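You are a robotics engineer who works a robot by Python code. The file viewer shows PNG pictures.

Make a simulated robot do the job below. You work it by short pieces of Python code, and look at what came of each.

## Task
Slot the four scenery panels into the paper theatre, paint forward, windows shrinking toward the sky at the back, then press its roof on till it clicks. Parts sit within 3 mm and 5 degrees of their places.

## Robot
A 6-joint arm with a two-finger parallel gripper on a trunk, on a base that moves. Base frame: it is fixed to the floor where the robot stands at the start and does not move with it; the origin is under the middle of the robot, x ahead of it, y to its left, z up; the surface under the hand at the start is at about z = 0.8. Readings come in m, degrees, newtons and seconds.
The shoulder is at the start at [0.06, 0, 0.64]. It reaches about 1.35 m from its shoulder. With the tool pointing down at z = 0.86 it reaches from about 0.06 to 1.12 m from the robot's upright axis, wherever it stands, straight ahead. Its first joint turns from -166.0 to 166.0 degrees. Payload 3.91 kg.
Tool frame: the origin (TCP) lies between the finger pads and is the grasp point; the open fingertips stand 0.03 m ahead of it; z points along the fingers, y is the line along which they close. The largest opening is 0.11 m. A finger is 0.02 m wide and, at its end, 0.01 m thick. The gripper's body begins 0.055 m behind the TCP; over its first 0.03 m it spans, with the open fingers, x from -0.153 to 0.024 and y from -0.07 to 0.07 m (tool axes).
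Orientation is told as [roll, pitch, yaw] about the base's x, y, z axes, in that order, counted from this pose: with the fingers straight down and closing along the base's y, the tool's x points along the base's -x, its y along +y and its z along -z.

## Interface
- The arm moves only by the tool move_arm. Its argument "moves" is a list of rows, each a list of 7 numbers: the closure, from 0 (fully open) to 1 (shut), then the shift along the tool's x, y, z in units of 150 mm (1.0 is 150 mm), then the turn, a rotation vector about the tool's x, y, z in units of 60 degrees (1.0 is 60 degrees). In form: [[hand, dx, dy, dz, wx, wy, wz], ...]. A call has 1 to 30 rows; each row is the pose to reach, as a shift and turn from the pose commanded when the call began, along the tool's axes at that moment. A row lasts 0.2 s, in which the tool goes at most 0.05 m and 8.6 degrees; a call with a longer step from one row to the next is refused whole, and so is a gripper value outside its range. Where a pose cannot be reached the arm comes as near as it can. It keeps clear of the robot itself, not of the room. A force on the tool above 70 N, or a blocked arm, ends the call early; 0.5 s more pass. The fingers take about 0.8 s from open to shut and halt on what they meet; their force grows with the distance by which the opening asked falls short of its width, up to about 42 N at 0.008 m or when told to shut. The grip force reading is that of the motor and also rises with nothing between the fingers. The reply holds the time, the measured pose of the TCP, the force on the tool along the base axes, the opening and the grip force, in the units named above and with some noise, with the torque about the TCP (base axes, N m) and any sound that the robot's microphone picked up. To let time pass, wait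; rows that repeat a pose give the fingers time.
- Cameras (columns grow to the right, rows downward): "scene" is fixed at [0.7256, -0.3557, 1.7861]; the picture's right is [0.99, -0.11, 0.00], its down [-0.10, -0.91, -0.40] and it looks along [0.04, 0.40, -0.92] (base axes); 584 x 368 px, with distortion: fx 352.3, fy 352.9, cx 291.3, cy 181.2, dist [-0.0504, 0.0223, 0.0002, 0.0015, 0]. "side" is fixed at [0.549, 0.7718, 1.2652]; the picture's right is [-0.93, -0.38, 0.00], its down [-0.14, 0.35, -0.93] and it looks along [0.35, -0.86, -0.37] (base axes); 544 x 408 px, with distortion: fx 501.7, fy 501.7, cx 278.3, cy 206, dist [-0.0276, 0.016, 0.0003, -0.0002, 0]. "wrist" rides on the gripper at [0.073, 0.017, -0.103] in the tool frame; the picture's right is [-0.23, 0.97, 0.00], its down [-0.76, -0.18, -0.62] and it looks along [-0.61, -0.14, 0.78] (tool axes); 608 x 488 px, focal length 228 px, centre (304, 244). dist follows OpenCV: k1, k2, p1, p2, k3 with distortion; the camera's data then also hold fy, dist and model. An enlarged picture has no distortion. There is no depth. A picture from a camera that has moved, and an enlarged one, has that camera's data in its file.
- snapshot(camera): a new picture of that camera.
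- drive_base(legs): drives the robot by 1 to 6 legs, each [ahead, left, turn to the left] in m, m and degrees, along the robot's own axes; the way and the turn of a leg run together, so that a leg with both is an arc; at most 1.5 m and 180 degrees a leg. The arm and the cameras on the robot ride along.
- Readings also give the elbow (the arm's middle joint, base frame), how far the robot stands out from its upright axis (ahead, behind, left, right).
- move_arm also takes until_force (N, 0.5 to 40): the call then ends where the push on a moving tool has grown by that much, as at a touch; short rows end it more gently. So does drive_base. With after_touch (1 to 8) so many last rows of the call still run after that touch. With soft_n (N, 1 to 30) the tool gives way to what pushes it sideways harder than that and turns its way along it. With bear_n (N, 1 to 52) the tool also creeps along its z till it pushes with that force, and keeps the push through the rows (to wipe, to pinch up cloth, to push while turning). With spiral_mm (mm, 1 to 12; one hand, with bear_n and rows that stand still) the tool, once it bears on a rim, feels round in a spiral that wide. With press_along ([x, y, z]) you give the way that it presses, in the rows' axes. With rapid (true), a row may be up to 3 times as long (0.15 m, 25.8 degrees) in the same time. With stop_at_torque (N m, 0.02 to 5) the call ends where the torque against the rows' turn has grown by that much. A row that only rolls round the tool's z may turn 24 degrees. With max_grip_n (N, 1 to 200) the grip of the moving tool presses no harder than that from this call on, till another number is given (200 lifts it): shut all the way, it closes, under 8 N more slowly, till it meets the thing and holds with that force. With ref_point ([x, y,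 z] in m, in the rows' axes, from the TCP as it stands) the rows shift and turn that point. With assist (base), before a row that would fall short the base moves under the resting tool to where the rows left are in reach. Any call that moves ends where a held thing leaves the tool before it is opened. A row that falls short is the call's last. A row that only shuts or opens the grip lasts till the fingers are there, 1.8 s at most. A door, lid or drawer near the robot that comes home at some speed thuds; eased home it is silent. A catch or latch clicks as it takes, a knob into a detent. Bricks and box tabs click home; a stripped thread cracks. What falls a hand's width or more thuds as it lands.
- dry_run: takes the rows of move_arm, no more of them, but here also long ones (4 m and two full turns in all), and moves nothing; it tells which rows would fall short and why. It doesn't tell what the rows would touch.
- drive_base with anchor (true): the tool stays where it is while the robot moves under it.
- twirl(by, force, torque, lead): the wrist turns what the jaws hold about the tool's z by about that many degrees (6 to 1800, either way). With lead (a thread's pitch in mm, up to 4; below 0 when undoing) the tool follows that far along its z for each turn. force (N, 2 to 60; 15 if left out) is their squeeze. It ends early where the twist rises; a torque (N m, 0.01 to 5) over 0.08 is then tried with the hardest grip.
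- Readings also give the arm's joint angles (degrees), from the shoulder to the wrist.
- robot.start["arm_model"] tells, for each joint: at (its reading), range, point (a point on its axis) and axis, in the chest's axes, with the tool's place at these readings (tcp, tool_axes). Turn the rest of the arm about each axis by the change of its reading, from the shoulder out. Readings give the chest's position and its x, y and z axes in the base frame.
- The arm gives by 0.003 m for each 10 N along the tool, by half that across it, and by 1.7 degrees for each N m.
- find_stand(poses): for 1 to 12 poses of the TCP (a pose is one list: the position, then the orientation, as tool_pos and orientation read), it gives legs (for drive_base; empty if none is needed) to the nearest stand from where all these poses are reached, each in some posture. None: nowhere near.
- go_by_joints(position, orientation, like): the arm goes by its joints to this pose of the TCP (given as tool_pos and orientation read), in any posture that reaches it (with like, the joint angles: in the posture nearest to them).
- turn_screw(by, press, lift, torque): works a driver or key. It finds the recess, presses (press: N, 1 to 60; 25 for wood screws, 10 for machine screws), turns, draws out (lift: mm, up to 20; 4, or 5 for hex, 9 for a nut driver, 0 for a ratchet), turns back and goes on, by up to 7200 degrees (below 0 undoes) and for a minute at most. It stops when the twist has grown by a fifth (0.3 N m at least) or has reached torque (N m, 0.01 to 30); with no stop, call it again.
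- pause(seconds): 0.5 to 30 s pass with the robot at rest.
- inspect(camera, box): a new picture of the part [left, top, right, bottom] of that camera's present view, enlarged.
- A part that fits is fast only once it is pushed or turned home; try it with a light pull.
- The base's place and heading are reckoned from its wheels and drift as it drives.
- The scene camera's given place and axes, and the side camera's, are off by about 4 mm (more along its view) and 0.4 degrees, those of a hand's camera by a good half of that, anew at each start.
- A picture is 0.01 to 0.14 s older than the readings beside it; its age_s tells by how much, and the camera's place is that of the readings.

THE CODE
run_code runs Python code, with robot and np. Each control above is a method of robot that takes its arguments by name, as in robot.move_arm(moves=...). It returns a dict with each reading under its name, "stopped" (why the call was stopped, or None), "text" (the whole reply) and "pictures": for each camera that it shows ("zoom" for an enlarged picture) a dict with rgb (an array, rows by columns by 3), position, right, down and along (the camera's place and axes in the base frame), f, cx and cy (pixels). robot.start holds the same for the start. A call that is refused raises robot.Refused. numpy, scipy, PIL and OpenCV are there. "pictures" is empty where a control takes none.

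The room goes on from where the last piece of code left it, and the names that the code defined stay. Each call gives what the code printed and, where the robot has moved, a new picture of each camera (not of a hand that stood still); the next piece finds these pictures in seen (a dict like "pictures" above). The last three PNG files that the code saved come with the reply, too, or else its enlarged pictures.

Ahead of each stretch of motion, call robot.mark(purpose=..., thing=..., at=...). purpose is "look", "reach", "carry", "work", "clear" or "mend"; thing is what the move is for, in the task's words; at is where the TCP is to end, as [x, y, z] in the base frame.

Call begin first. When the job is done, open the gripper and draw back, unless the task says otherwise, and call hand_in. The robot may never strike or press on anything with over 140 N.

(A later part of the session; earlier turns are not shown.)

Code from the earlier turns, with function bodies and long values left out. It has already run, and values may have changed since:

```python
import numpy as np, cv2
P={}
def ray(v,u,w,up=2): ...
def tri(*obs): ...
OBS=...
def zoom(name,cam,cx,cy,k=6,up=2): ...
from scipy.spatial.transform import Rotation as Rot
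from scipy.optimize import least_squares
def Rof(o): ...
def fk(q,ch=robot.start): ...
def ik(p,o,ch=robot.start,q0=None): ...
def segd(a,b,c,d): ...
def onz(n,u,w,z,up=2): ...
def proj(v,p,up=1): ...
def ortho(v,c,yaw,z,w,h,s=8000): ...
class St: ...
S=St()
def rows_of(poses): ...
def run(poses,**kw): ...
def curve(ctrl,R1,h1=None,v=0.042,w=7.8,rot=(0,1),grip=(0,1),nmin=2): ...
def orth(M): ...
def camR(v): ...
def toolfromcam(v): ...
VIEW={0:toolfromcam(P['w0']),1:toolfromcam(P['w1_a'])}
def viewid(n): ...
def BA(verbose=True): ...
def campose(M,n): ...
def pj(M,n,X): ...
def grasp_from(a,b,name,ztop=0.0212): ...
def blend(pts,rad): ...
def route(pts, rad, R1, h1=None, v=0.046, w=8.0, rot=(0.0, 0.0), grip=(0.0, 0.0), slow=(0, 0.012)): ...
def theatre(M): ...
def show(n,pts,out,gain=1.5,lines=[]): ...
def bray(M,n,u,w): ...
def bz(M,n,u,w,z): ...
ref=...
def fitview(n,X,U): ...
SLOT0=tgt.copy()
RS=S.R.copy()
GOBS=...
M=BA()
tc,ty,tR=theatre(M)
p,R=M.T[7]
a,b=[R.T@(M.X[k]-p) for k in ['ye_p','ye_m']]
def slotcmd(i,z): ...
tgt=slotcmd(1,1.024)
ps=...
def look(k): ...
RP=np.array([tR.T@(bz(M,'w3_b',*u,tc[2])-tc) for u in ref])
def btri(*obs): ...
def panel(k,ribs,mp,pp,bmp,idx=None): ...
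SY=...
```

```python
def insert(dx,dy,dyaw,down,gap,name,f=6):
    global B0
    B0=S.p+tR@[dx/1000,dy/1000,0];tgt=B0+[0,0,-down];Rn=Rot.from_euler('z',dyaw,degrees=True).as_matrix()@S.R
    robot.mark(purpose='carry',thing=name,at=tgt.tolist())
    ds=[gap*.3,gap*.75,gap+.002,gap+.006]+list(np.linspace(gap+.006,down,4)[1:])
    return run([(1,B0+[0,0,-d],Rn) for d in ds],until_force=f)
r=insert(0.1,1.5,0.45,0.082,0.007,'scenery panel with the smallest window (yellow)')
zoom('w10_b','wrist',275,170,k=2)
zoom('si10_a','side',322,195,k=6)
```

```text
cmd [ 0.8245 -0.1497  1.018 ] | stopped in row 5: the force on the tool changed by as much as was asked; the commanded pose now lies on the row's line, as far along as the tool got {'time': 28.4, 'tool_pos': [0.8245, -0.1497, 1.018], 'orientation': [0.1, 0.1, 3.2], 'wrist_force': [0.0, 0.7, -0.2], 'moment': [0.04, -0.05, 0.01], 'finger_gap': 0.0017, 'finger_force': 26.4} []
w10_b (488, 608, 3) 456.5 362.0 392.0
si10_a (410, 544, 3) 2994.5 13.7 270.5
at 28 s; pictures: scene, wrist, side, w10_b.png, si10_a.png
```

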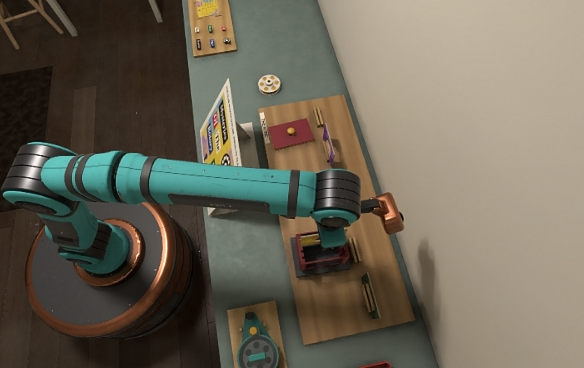

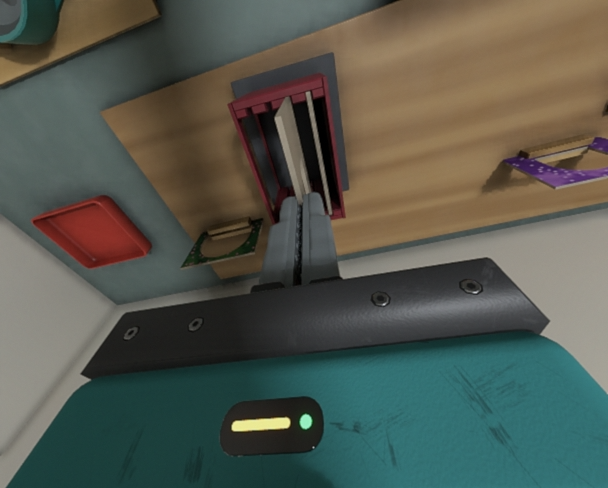

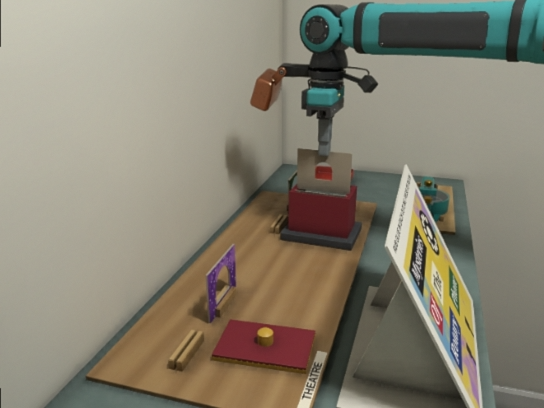

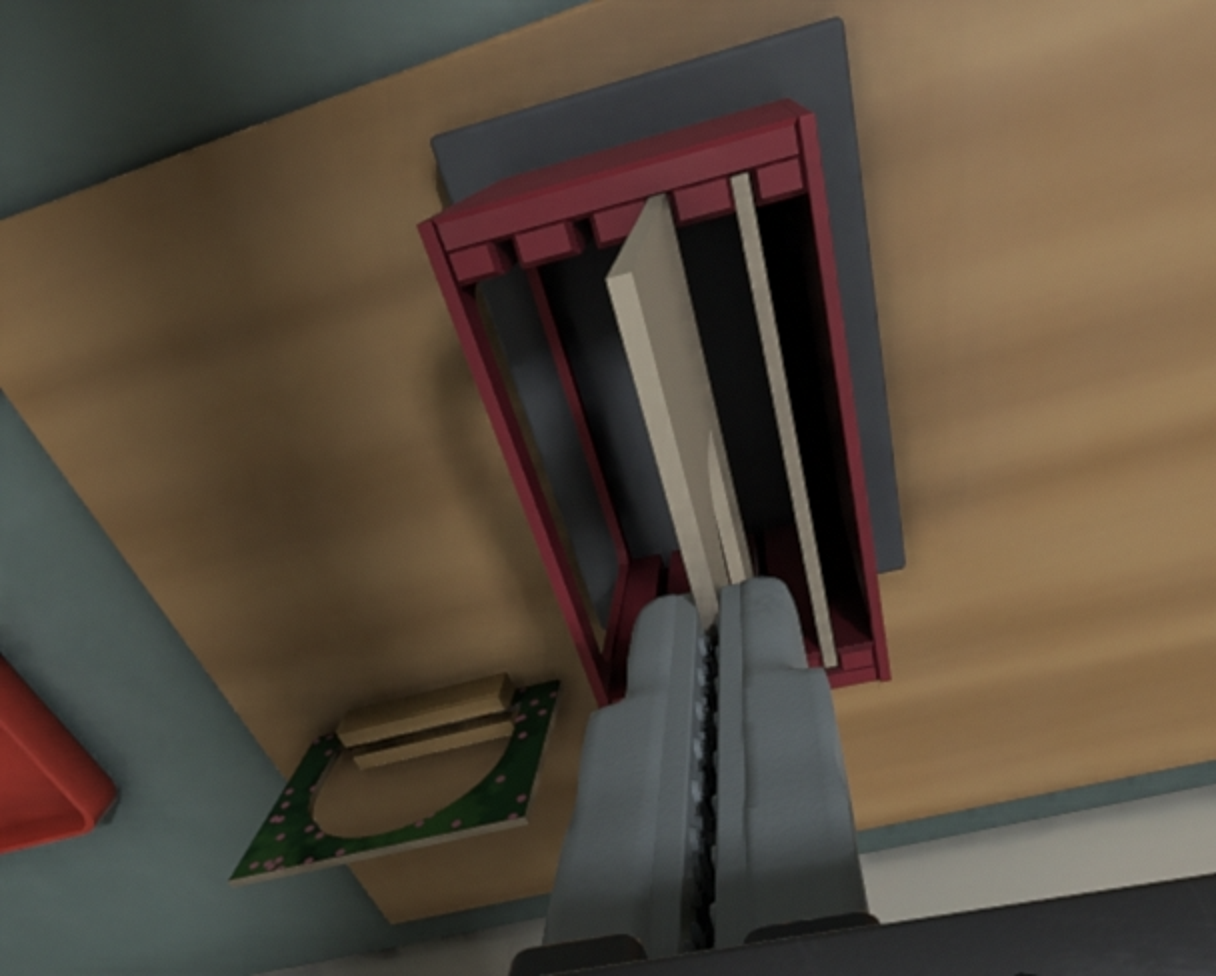

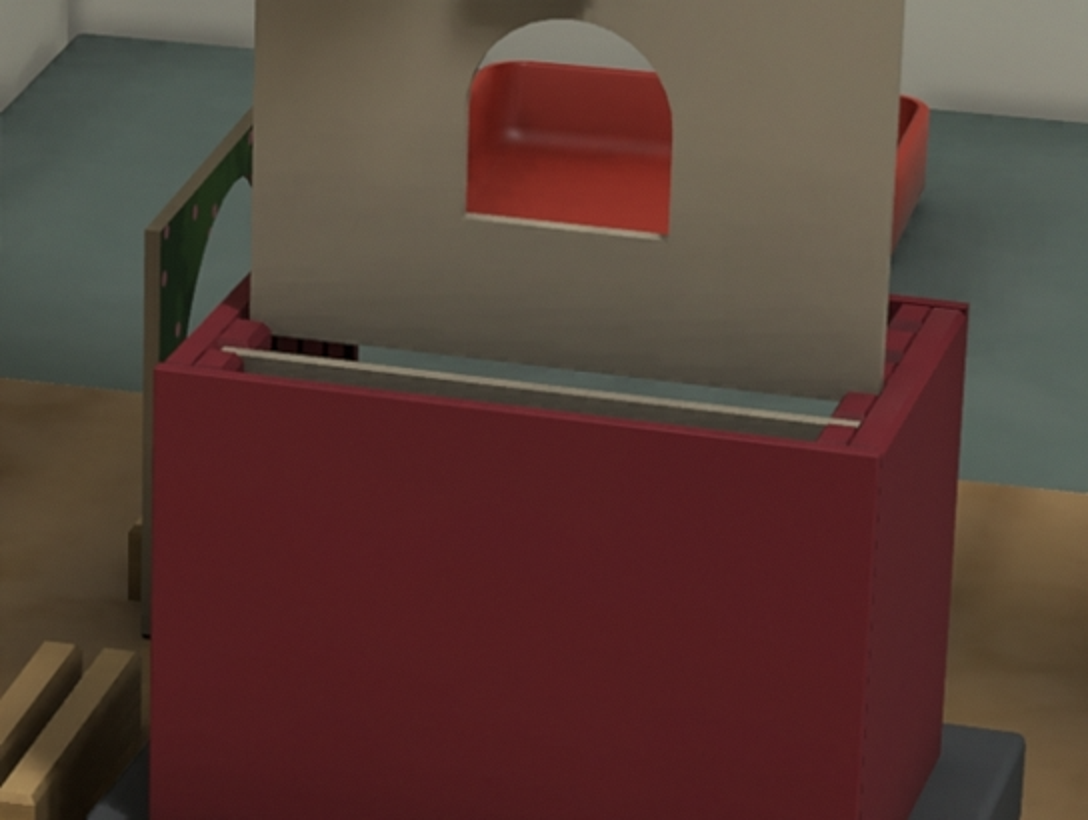

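```python
P['w10_c']=P['w10_b'];look(10)
```

```text
w10_b (488, 608, 3) 1136.7 448.4 901.3
si10_a (410, 544, 3) 2994.5 13.7 402.1
sc10_a (372, 584, 3) 2110.7 92.1 -194.2
at 28 s; pictures: w10_b.png, si10_a.png, sc10_a.png
```

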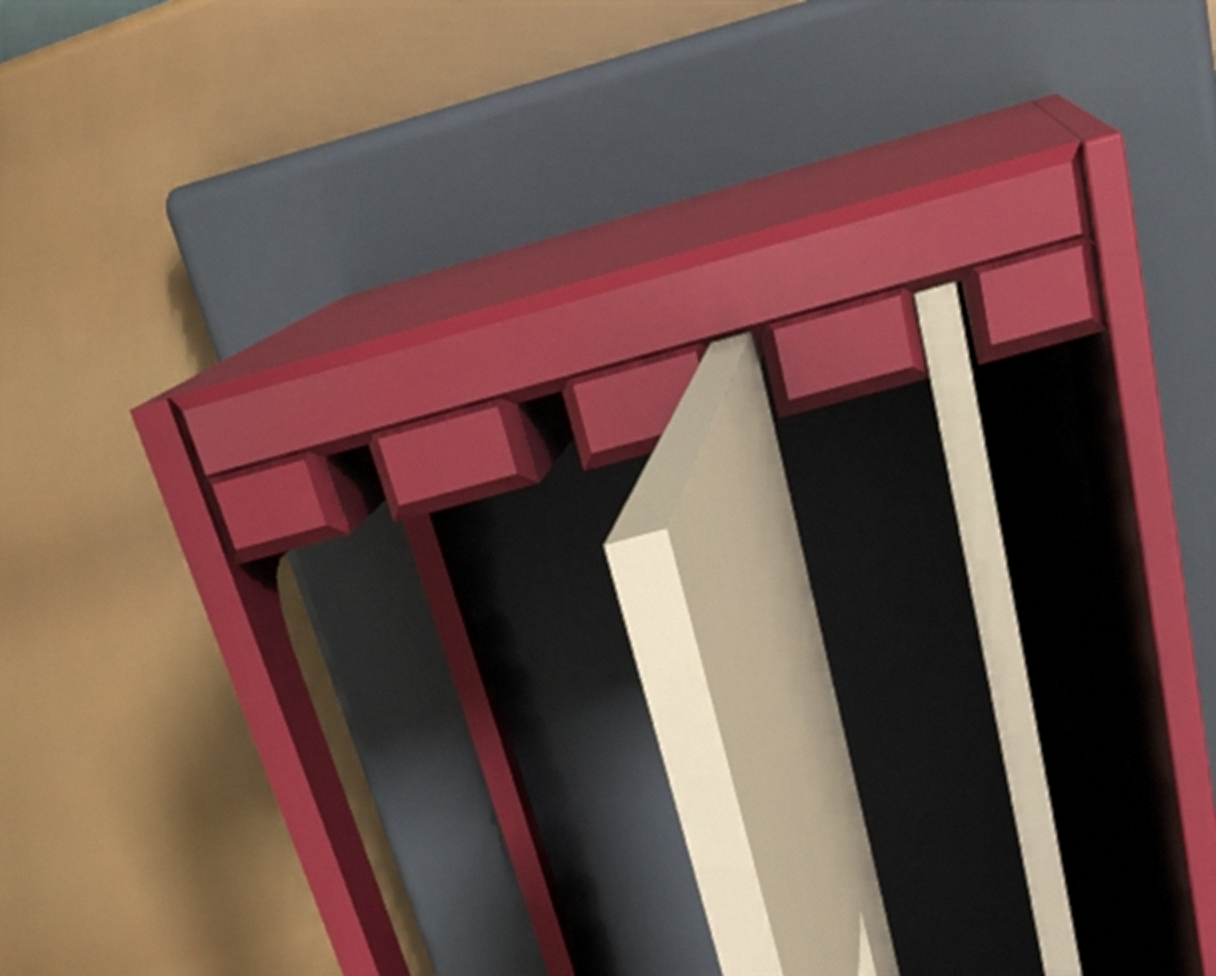

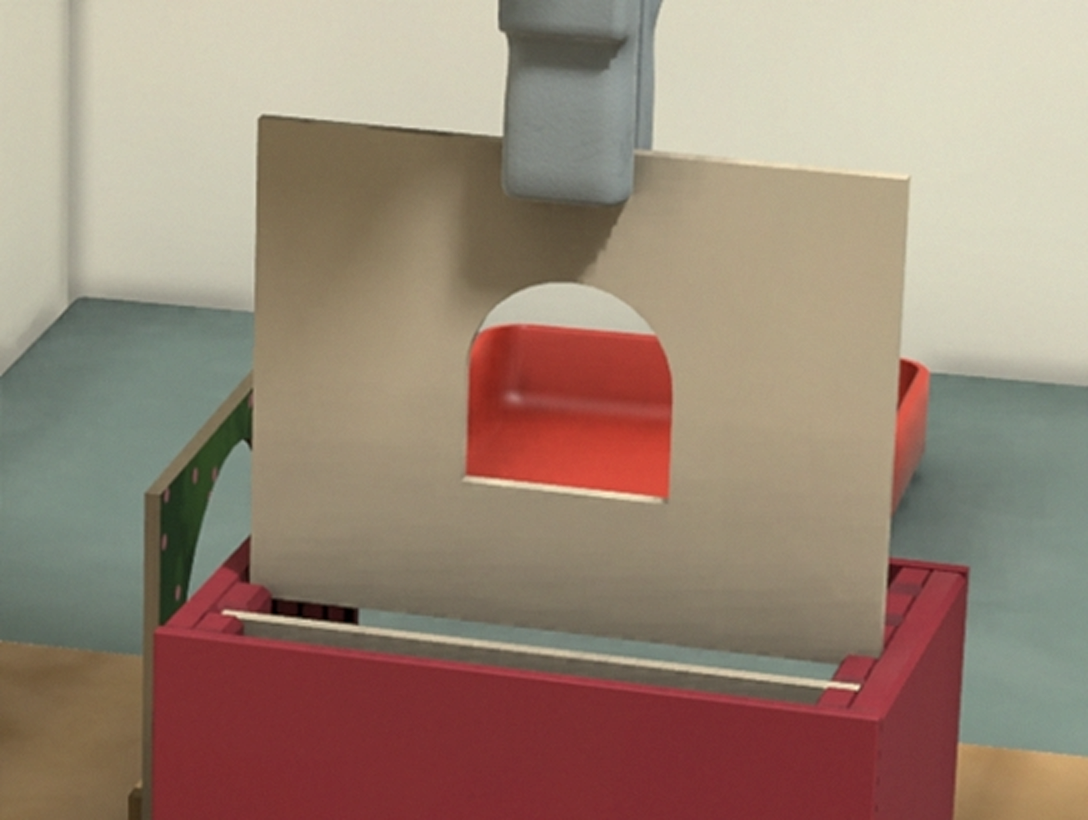

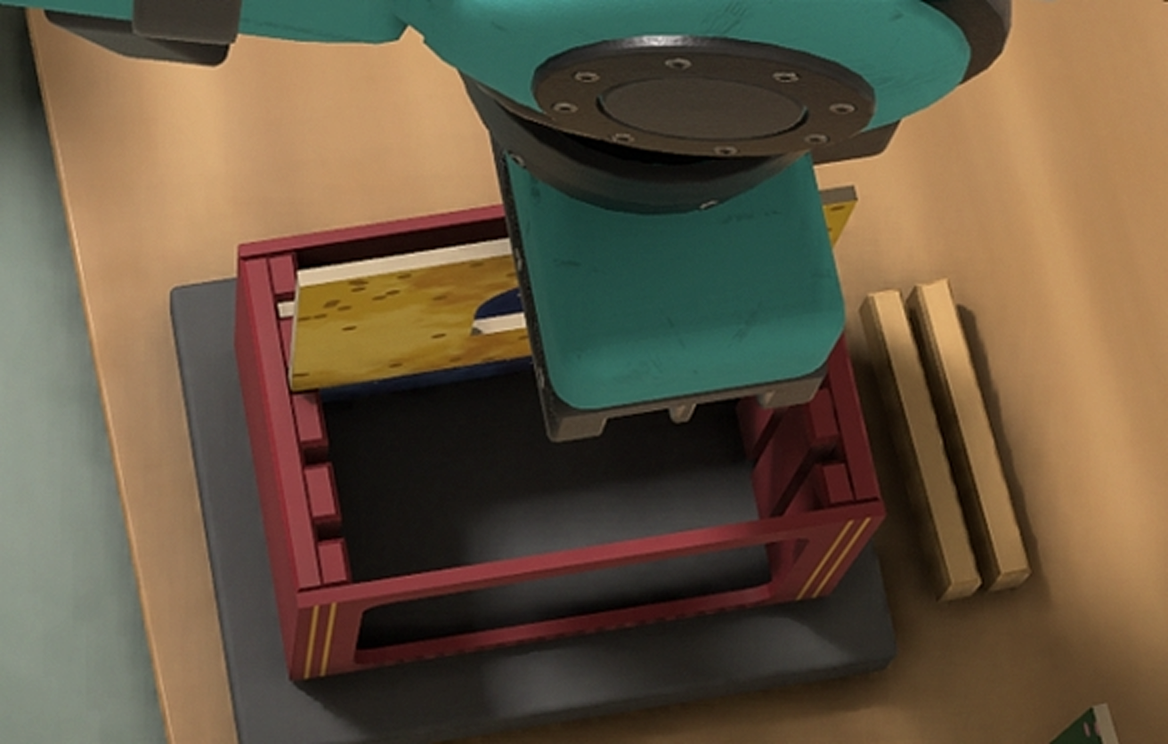

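```python
q=panel(10,[(213,484),(304,458),(328,524),(238,550),(378,439),(499,405),(519,473),(400,506),(571,385),(696,351),(775,329),(901,294),(791,398),(1081,245),(1095,317)],
 [(666,529),(909,180),(297,270)],[(259,118),(853,186)],[(750,332),(881,656)],idx=[0,1,2,3,4,5,6,7,8,9,12,13,14,15,16])
S.p=B0+[0,0,-0.0105]
b2=B0+tR@[0.0011,0.0001,0];tgt=b2+[0,0,-0.083]
robot.mark(purpose='carry',thing='scenery panel with the smallest window (yellow)',at=tgt.tolist())
r=run([(1,b2+[0,0,-d],S.R) for d in (0.012,0.035,0.06,0.083)],until_force=7)
zoom('w11_b','wrist',275,170,k=2)
zoom('si11_a','side',322,195,k=6)
```

```text
fit [-1.39  0.74 -1.42  0.05  0.   -0.28] 35.28831670476585
top near [-56.36   7.79  82.49] [ 0.7  0.2  0.2 -0.7 -1.3  2.6]
top far [53.7   7.91 82.55] [ 0.6  0.2  0.6 -0.3]
low near [-56.17   7.33  -0.18] [-0.2 -0.3 -0.9 -0.1]
cmd [ 0.8282 -0.1492  0.941 ] | None {'time': 31.9, 'tool_pos': [0.8265, -0.1511, 0.9433], 'orientation': [0.1, 0.2, 3.2], 'wrist_force': [-1.1, -1.0, 0.0], 'moment': [0.01, 0.01, 0.03], 'finger_gap': 0.0017, 'finger_force': 26.4} []
w11_b (488, 608, 3) 456.5 362.0 392.0
si11_a (410, 544, 3) 2994.5 13.7 270.5
at 32 s; pictures: scene, wrist, side, w11_b.png, si11_a.png
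```

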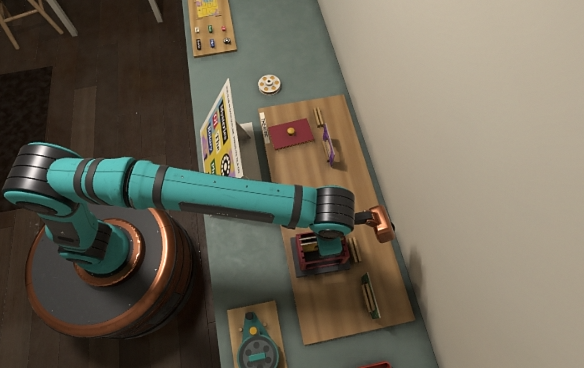

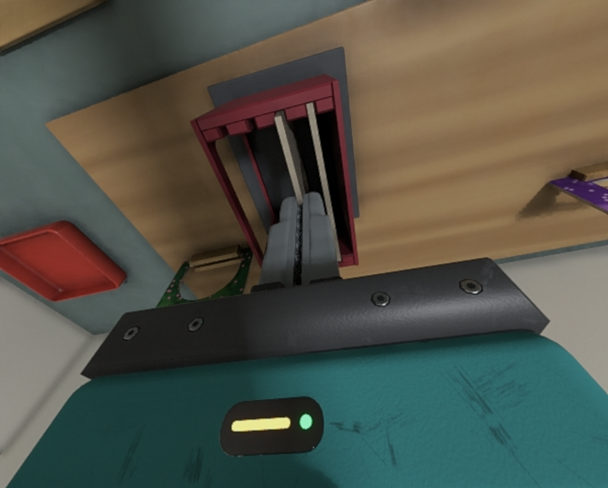

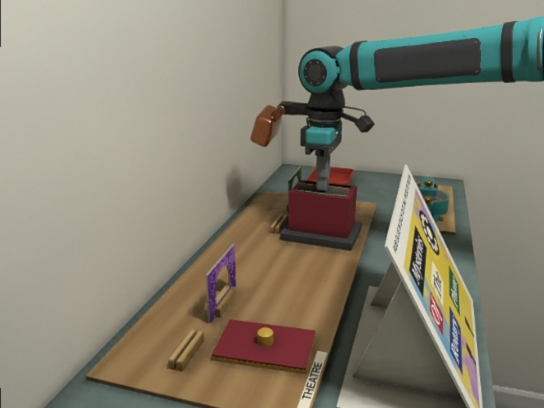

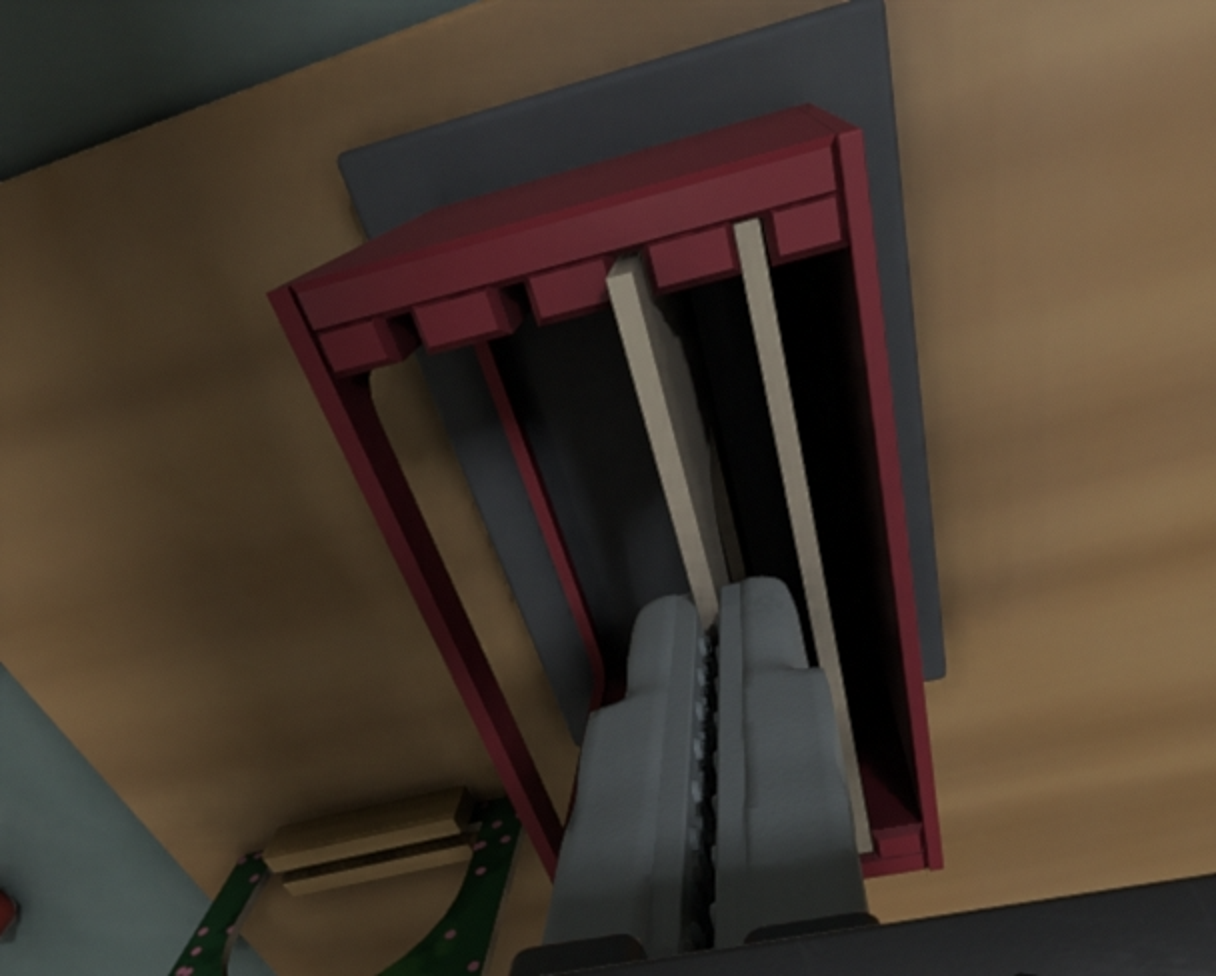

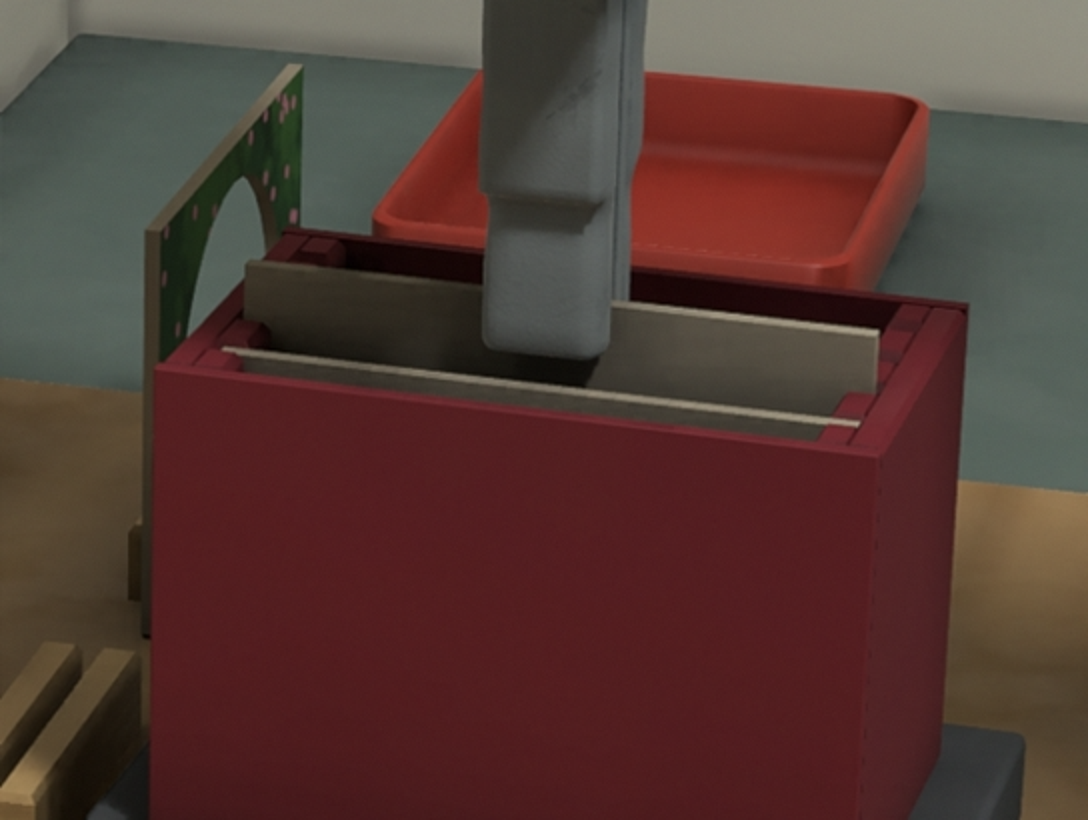

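```python
SLOT1=S.p.copy();RS1=S.R.copy()
def release_and_go(prev,keys,name,OFF):
    robot.mark(purpose='clear',thing=prev,at=S.p.tolist())
    run([(0.86,S.p,S.R)])
    a,b=M.X[keys[0]],M.X[keys[1]];c=(a+b)/2;yw=np.degrees(np.arctan2(b[1]-a[1],b[0]-a[0]));print(c,yw)
    tgt=np.array([c[0],c[1],0.940])-OFF
    ps=route([[S.p[0],S.p[1],0.98],[tgt[0],tgt[1],0.98],tgt],[(0.02,0.05),(0.06,0.03)],Rof([0,0,yw]),0.8,rot=(0.02,0.02))
    robot.mark(purpose='reach',thing=name,at=tgt.tolist())
    return run(ps)
PU='scenery panel with the middle window (purple)'
r=release_and_go('scenery panel with the smallest window (yellow)',['pu_p','pu_m'],PU,np.array([-0.002,0.0003,0.0018]))
zoom('w12_a','wrist',300,170,k=2.6)
zoom('si12_a','side',222,262,k=4)
zoom('sc12_a','scene',324,251,k=6)
```

```text
cmd [ 0.8282 -0.1492  0.941 ] | None {'time': 32.7, 'tool_pos': [0.8265, -0.1509, 0.9432], 'orientation': [0.2, 0.3, 3.7], 'wrist_force': [0.2, 0.5, -0.2], 'moment': [-0.02, -0.04, 0.01], 'finger_gap': 0.016, 'finger_force': 0.1} ['mean force: [-0.07, 0.04, -0.16]']
[0.8929 0.1604 0.8926] -84.53106644915289
cmd [0.8949 0.1601 0.9382] | None {'time': 36.8, 'tool_pos': [0.8932, 0.1607, 0.9407], 'orientation': [-0.1, 0.1, -84.3], 'wrist_force': [0.0, -1.0, -0.1], 'moment': [0.01, 0.0, 0.03], 'finger_gap': 0.0221, 'finger_force': 0.1} []
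w12_a (488, 608, 3) 592.5 314.4 436.1
si12_a (410, 544, 3) 2002.3 497.1 -19.4
sc12_a (372, 584, 3) 2110.7 92.1 -230.2
at 37 s; pictures: scene, wrist, side, w12_a.png, si12_a.png, sc12_a.png
```

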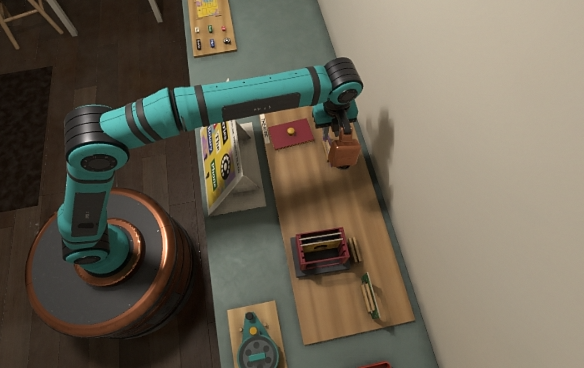

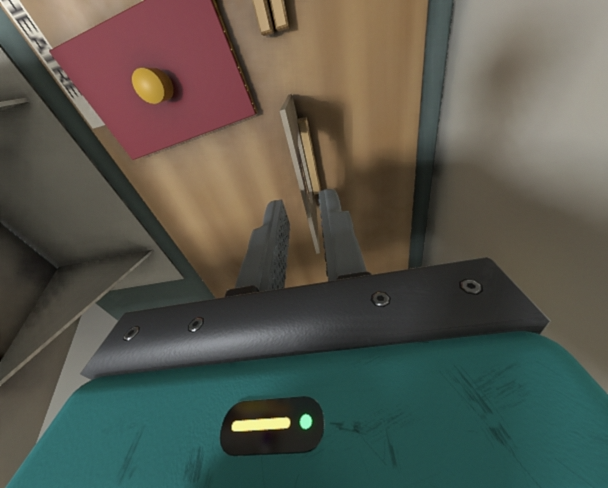

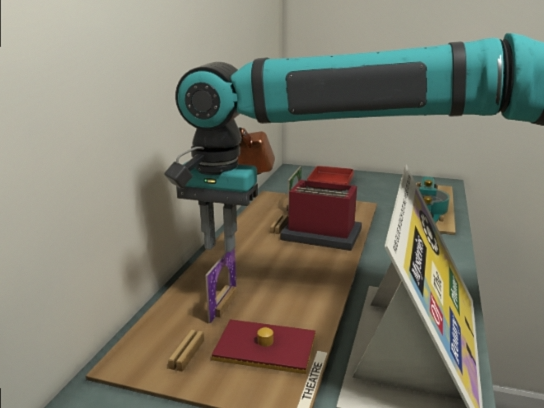

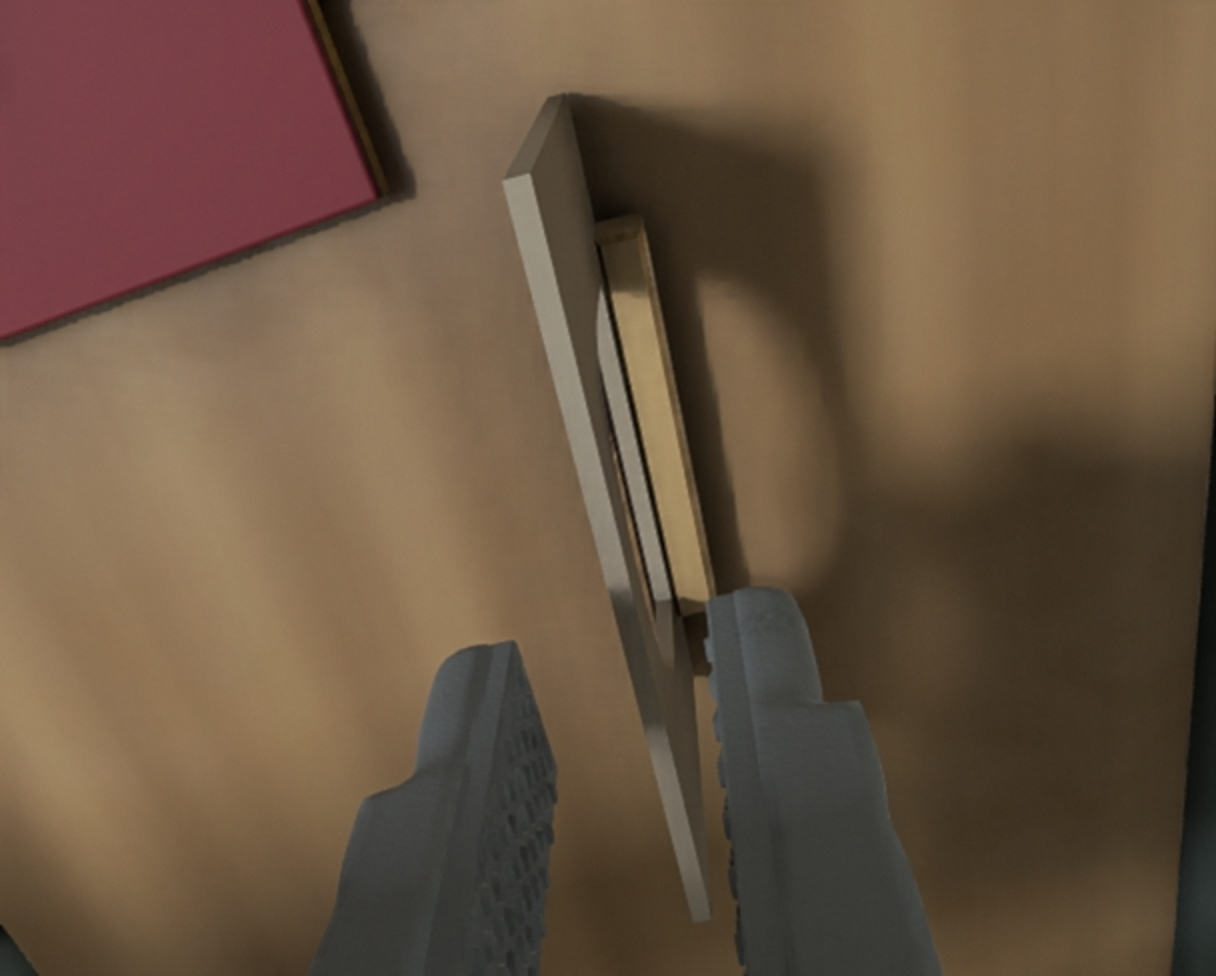

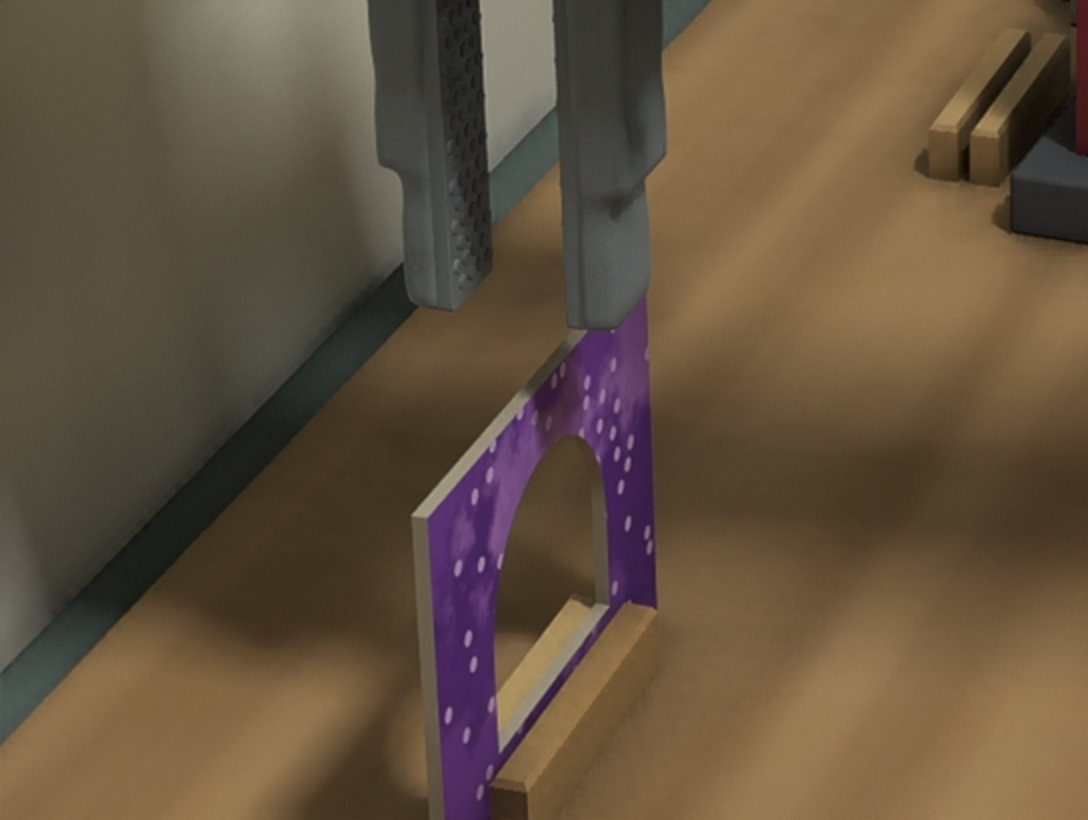

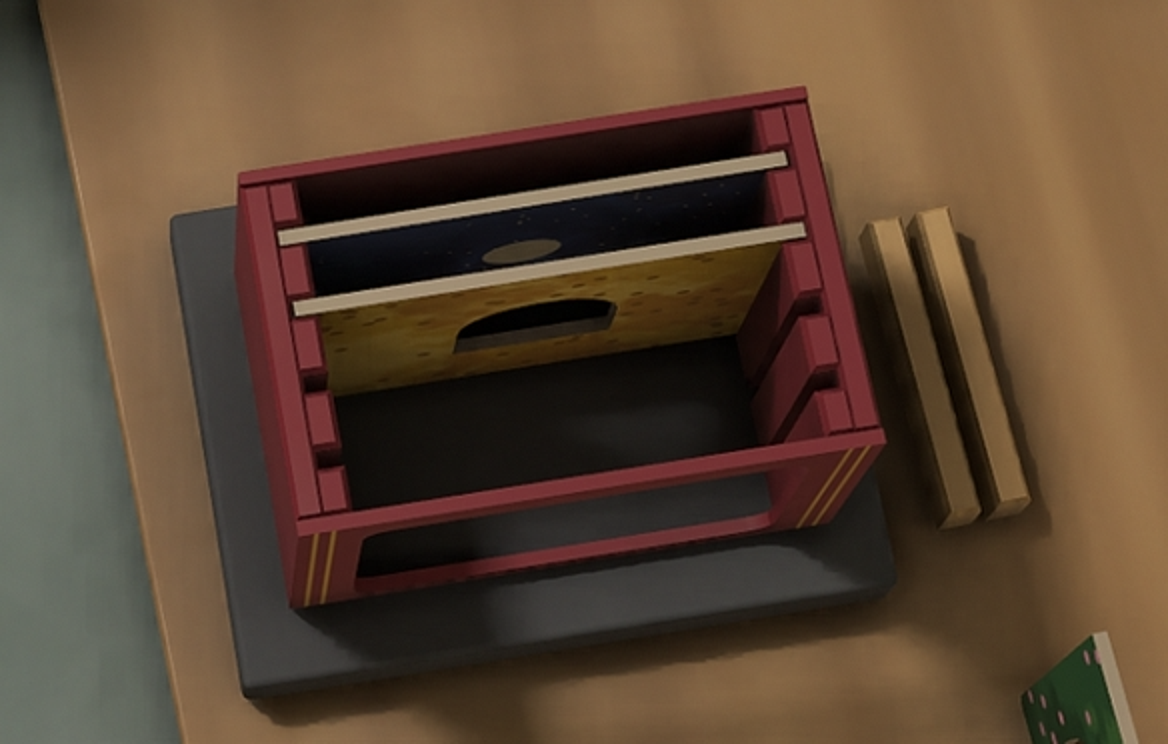

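```python
VIEW[12]=toolfromcam(P['w12_a']);P['w12']=seen['wrist']
OBS['pu_p'].append(('w12_a',516.5,177));OBS['pu_m'].append(('w12_a',702.5,920));OBS['ro_pm'].append(('w12_a',377,198))
OBS['ro_mm'].append(('w12',2*132.5,2*158));OBS['ro_mp'].append(('w12',2*53,2*48.5))
GOBS+=[((1,.011),'si12_a',454,310,4),((1,-.011),'si12_a',567,326,4),((1,-.011),'w12_a',513,641,4),((1,.011),'w12_a',707,599,4)]
Mold=M;M=BA()
p,R=M.T[12];a,b=[R.T@(M.X[k]-p) for k in ['pu_p','pu_m']];print(a,b,np.linalg.norm(a-b))
Mall=M;M=Mold
assert np.abs((a+b)[:2]/2).max()<0.004 and 0.044<a[2]<0.051
r=grasp_from(a,b,PU,ztop=0.0222)
assert 0.0008<r['finger_gap']<0.0035
def slotcmd(i,z):
    q=SLOT1+tR@[-0.0004,-0.0159*(i-1)-0.0006,0];q[2]=z;return q
tgt=slotcmd(2,1.022)
ps=route([[S.p[0],S.p[1],1.06],[tgt[0],tgt[1],1.06],tgt],[(0.09,0.1),(0.09,0.03)],Rof([0,0,3.3]),rot=(0.06,0.03),slow=(0.025,0.025))
robot.mark(purpose='carry',thing=PU,at=tgt.tolist())
r=run(ps);look(13)
```

```text
cost 37.46277763714414 149
[[ 1.29  4.33 -6.01  0.33 -0.15 -0.17]
 [ 0.39  3.26 -0.27 -0.   -0.02 -0.15]
 [-0.78  0.18  2.18  0.06 -0.06 -0.16]
 [ 0.16  0.69  0.18  0.03 -0.05  0.05]
 [ 0.65 -0.67  0.24  0.02  0.01 -0.11]
 [-0.01  0.14 -0.18 -0.04 -0.02  0.  ]
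 [-0.48  0.25  0.16  0.06  0.02 -0.06]
 [-0.31 -0.08 -0.09  0.02  0.13  0.16]] [ 0.0236  0.0252  0.0459 -0.0651  0.0095  0.0291  0.0009]
[('ro_mp', 'w12', [-5.0, 4.1]), ((1, -0.055), 'w0_L', [4.4, -0.9])]
[ 0.0542 -0.      0.0486] [-0.0558 -0.0005  0.048 ] 0.11004107903824192
shift [-0.0008 -0.0002  0.0261] turn 0.22877216506389386
cmd [0.8947 0.1593 0.9121] | None {'time': 39.0, 'tool_pos': [0.8936, 0.1597, 0.9165], 'orientation': [-0.2, -0.1, -84.8], 'wrist_force': [1.4, -0.2, -0.3], 'moment': [-0.04, -0.1, 0.03], 'finger_gap': 0.0014, 'finger_force': 41.7} ['mean force: [0.65, -0.06, -0.06]']
cmd [ 0.8287 -0.1657  1.022 ] | None {'time': 43.4, 'tool_pos': [0.8275, -0.1667, 1.0251], 'orientation': [0.1, 0.2, 3.1], 'wrist_force': [-1.1, -0.9, 0.2], 'moment': [-0.01, -0.03, 0.0], 'finger_gap': 0.002, 'finger_force': 25.9} []
w13_b (488, 608, 3) 1136.7 448.4 901.3
si13_a (410, 544, 3) 2994.5 13.7 402.1
sc13_a (372, 584, 3) 2110.7 92.1 -194.2
at 43 s; pictures: scene, wrist, side, w13_b.png, si13_a.png, sc13_a.png
```

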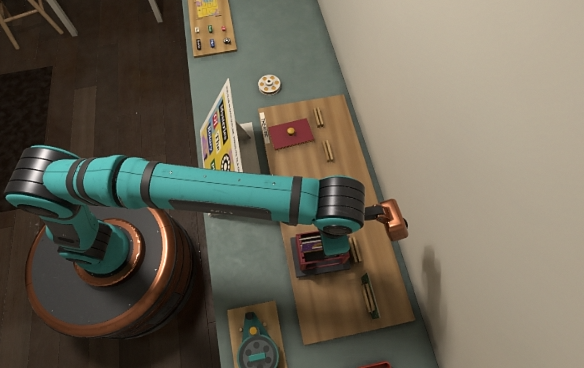

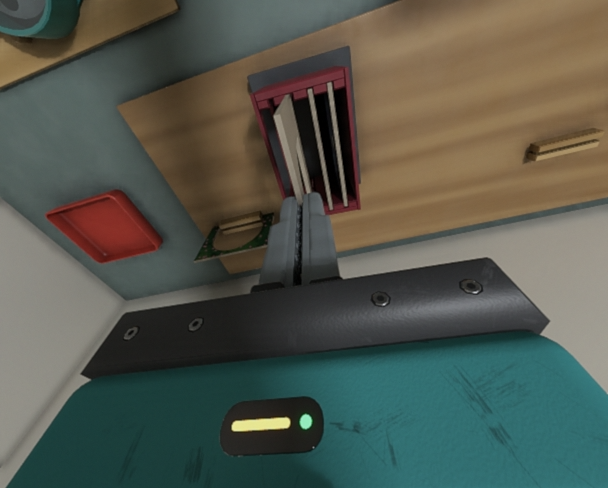

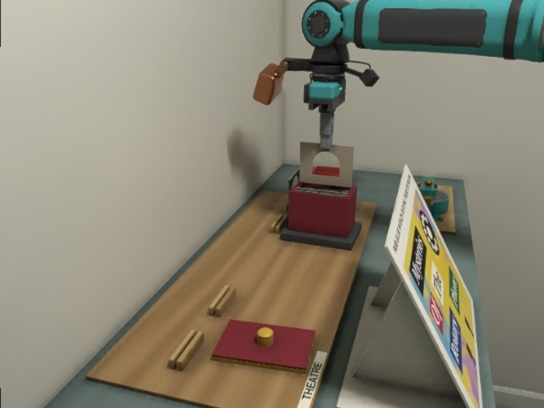

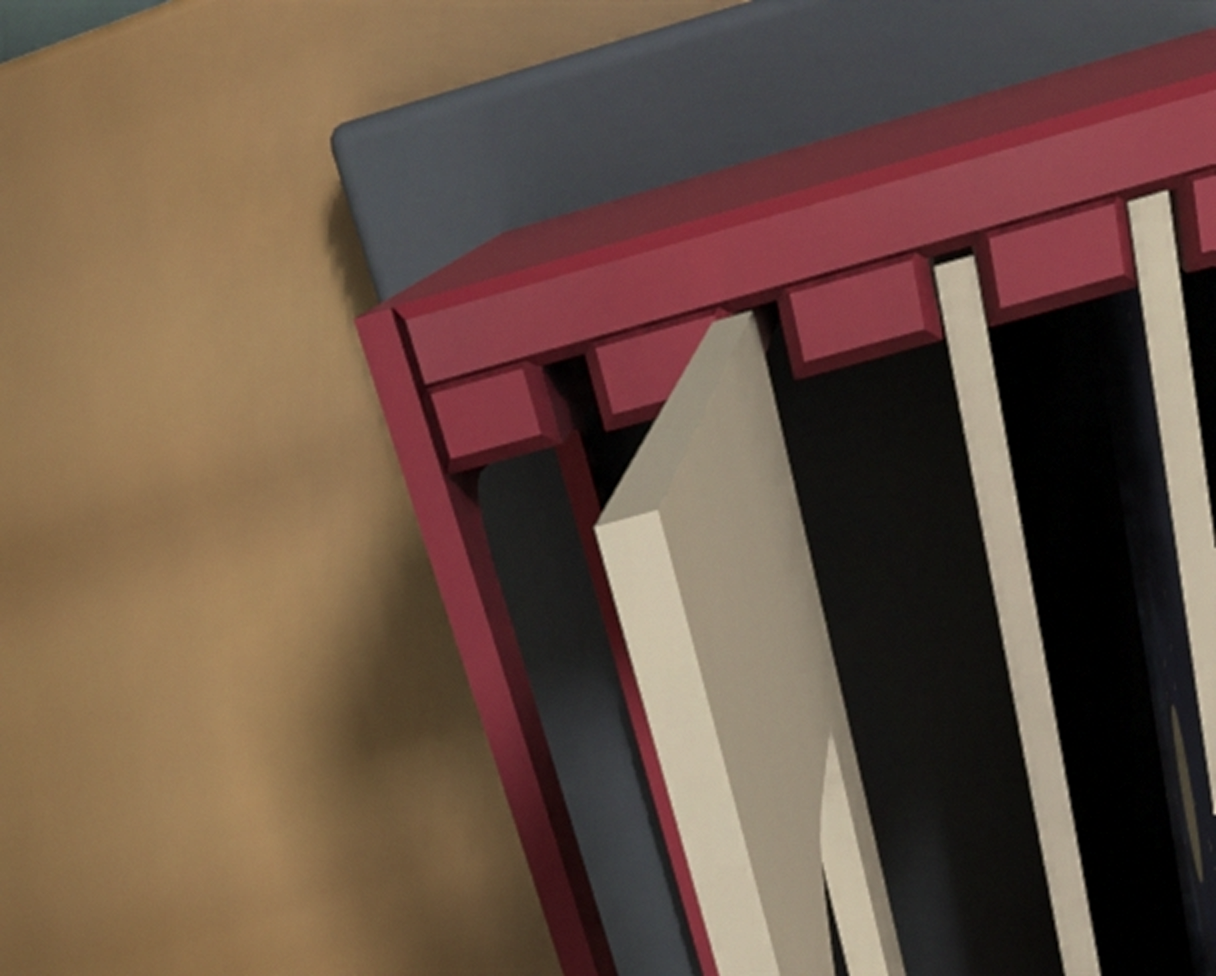

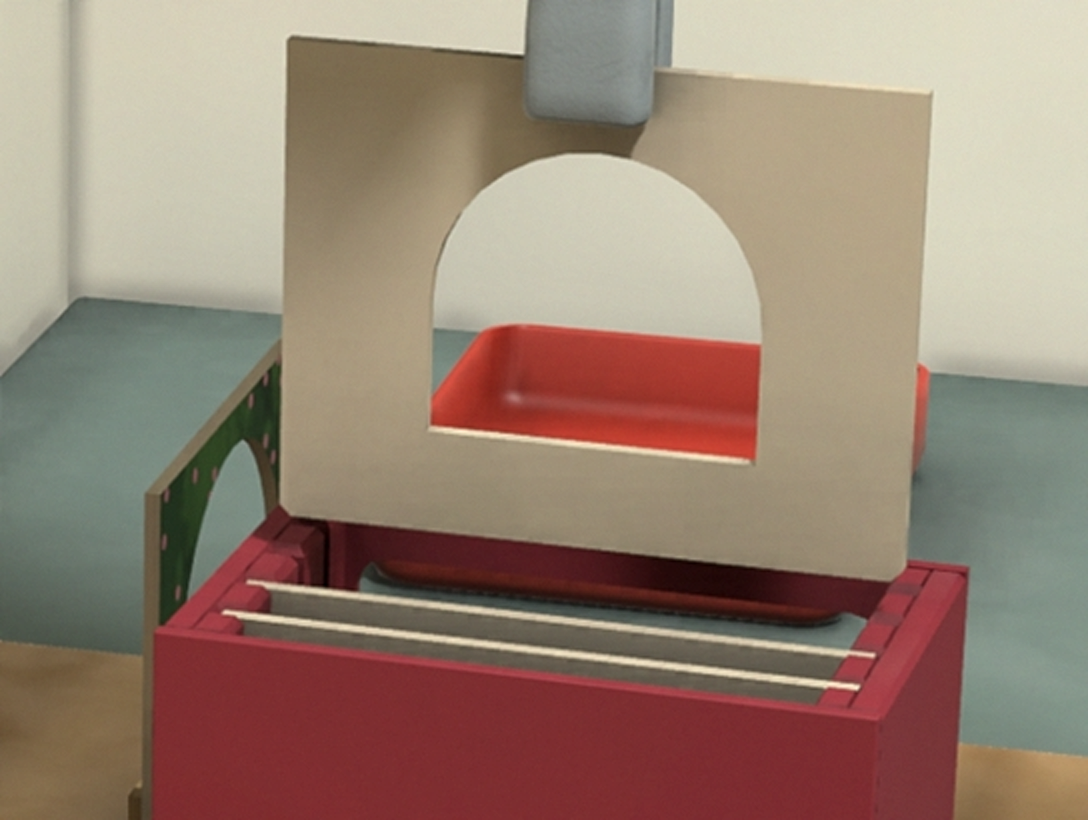

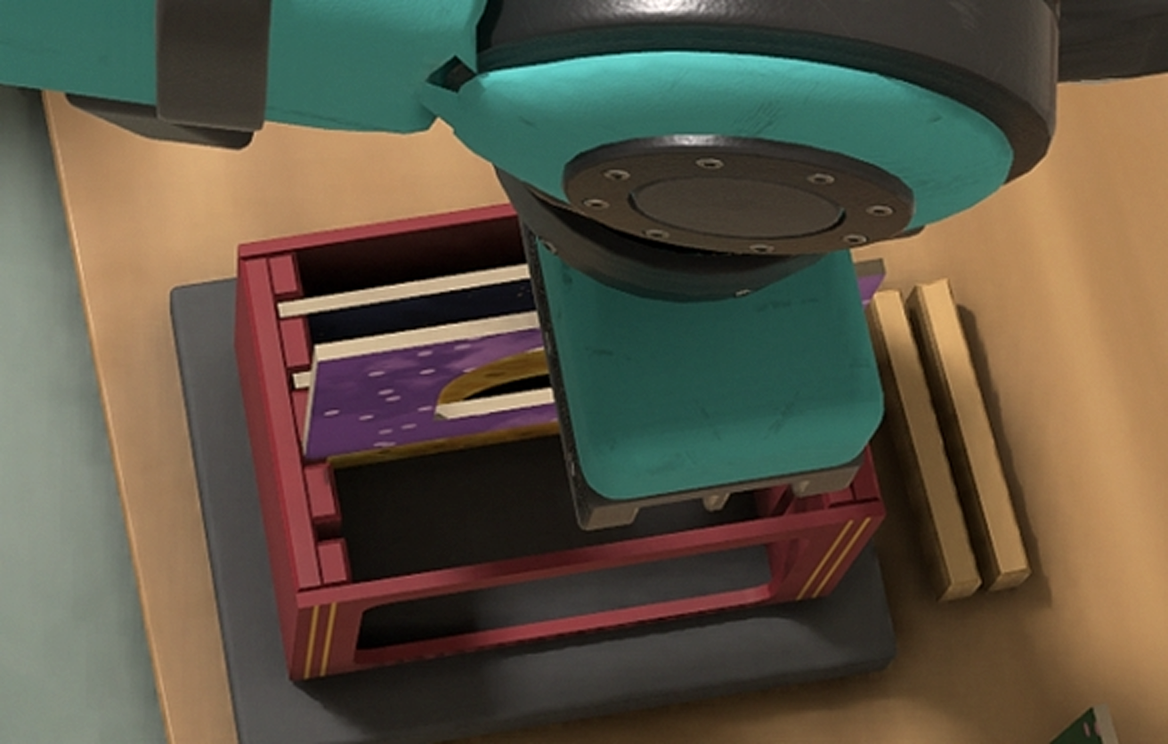

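```python
q=panel(13,[(431,393),(521,367),(539,433),(451,458),(594,348),(614,415),(788,294),(913,259),(924,329),(804,362),(989,238),(1114,203),(1002,308)],
 [(657,510),(932,94),(314,347)],[(288,39),(881,259)],[(752,311),(905,570)],idx=[0,1,2,3,4,7,8,9,10,11,12,13,14])
for nm,a,b in [('blue near',(279,239),(858,688)),('blue far',(787,158),(224,612)),('ye near',(294,309),(875,655)),('ye far',(805,229.5),(248,582))]:
    print(nm,(tR.T@(btri(('sc12_a',*a),('si13_a',*b))[0]-tc)*1000).round(2))
```

```text
fit [-0.4   0.04 -0.97  0.01 -0.01 -0.08] 18.963714740725294
top near [-56.1   -9.3   92.29] [-0.3  0.1 -0.3  0.3 -0.8 -0.9]
top far [53.96 -9.4  91.84] [ 0.8  0.2  0.9 -0.4]
low near [-56.21  -9.2    9.55] [-0.3 -0.6 -1.8 -0.2]
blue near [-55.54  23.44  -0.78]
blue far [54.32 23.79 -0.65]
ye near [-55.1    8.    -0.43]
ye far [54.85  7.95 -0.66]
at 43 s; pictures: none, as the robot has not moved
```

```python
r=insert(0.9,1.25,0.15,0.0825,0.0068,PU,f=8)
zoom('w14_c','wrist',285,170,k=2)
zoom('si14_c','side',322,195,k=6)
```

```text
cmd [ 0.8296 -0.1644  0.9395] | None {'time': 47.5, 'tool_pos': [0.828, -0.1647, 0.9433], 'orientation': [0.1, 0.1, 3.5], 'wrist_force': [0.2, -1.3, 0.7], 'moment': [-0.04, -0.08, -0.08], 'finger_gap': 0.002, 'finger_force': 26.2} []
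w14_c (488, 608, 3) 456.5 342.0 392.0
si14_c (410, 544, 3) 2994.5 13.7 270.5
at 48 s; pictures: scene, wrist, side, w14_c.png, si14_c.png
```

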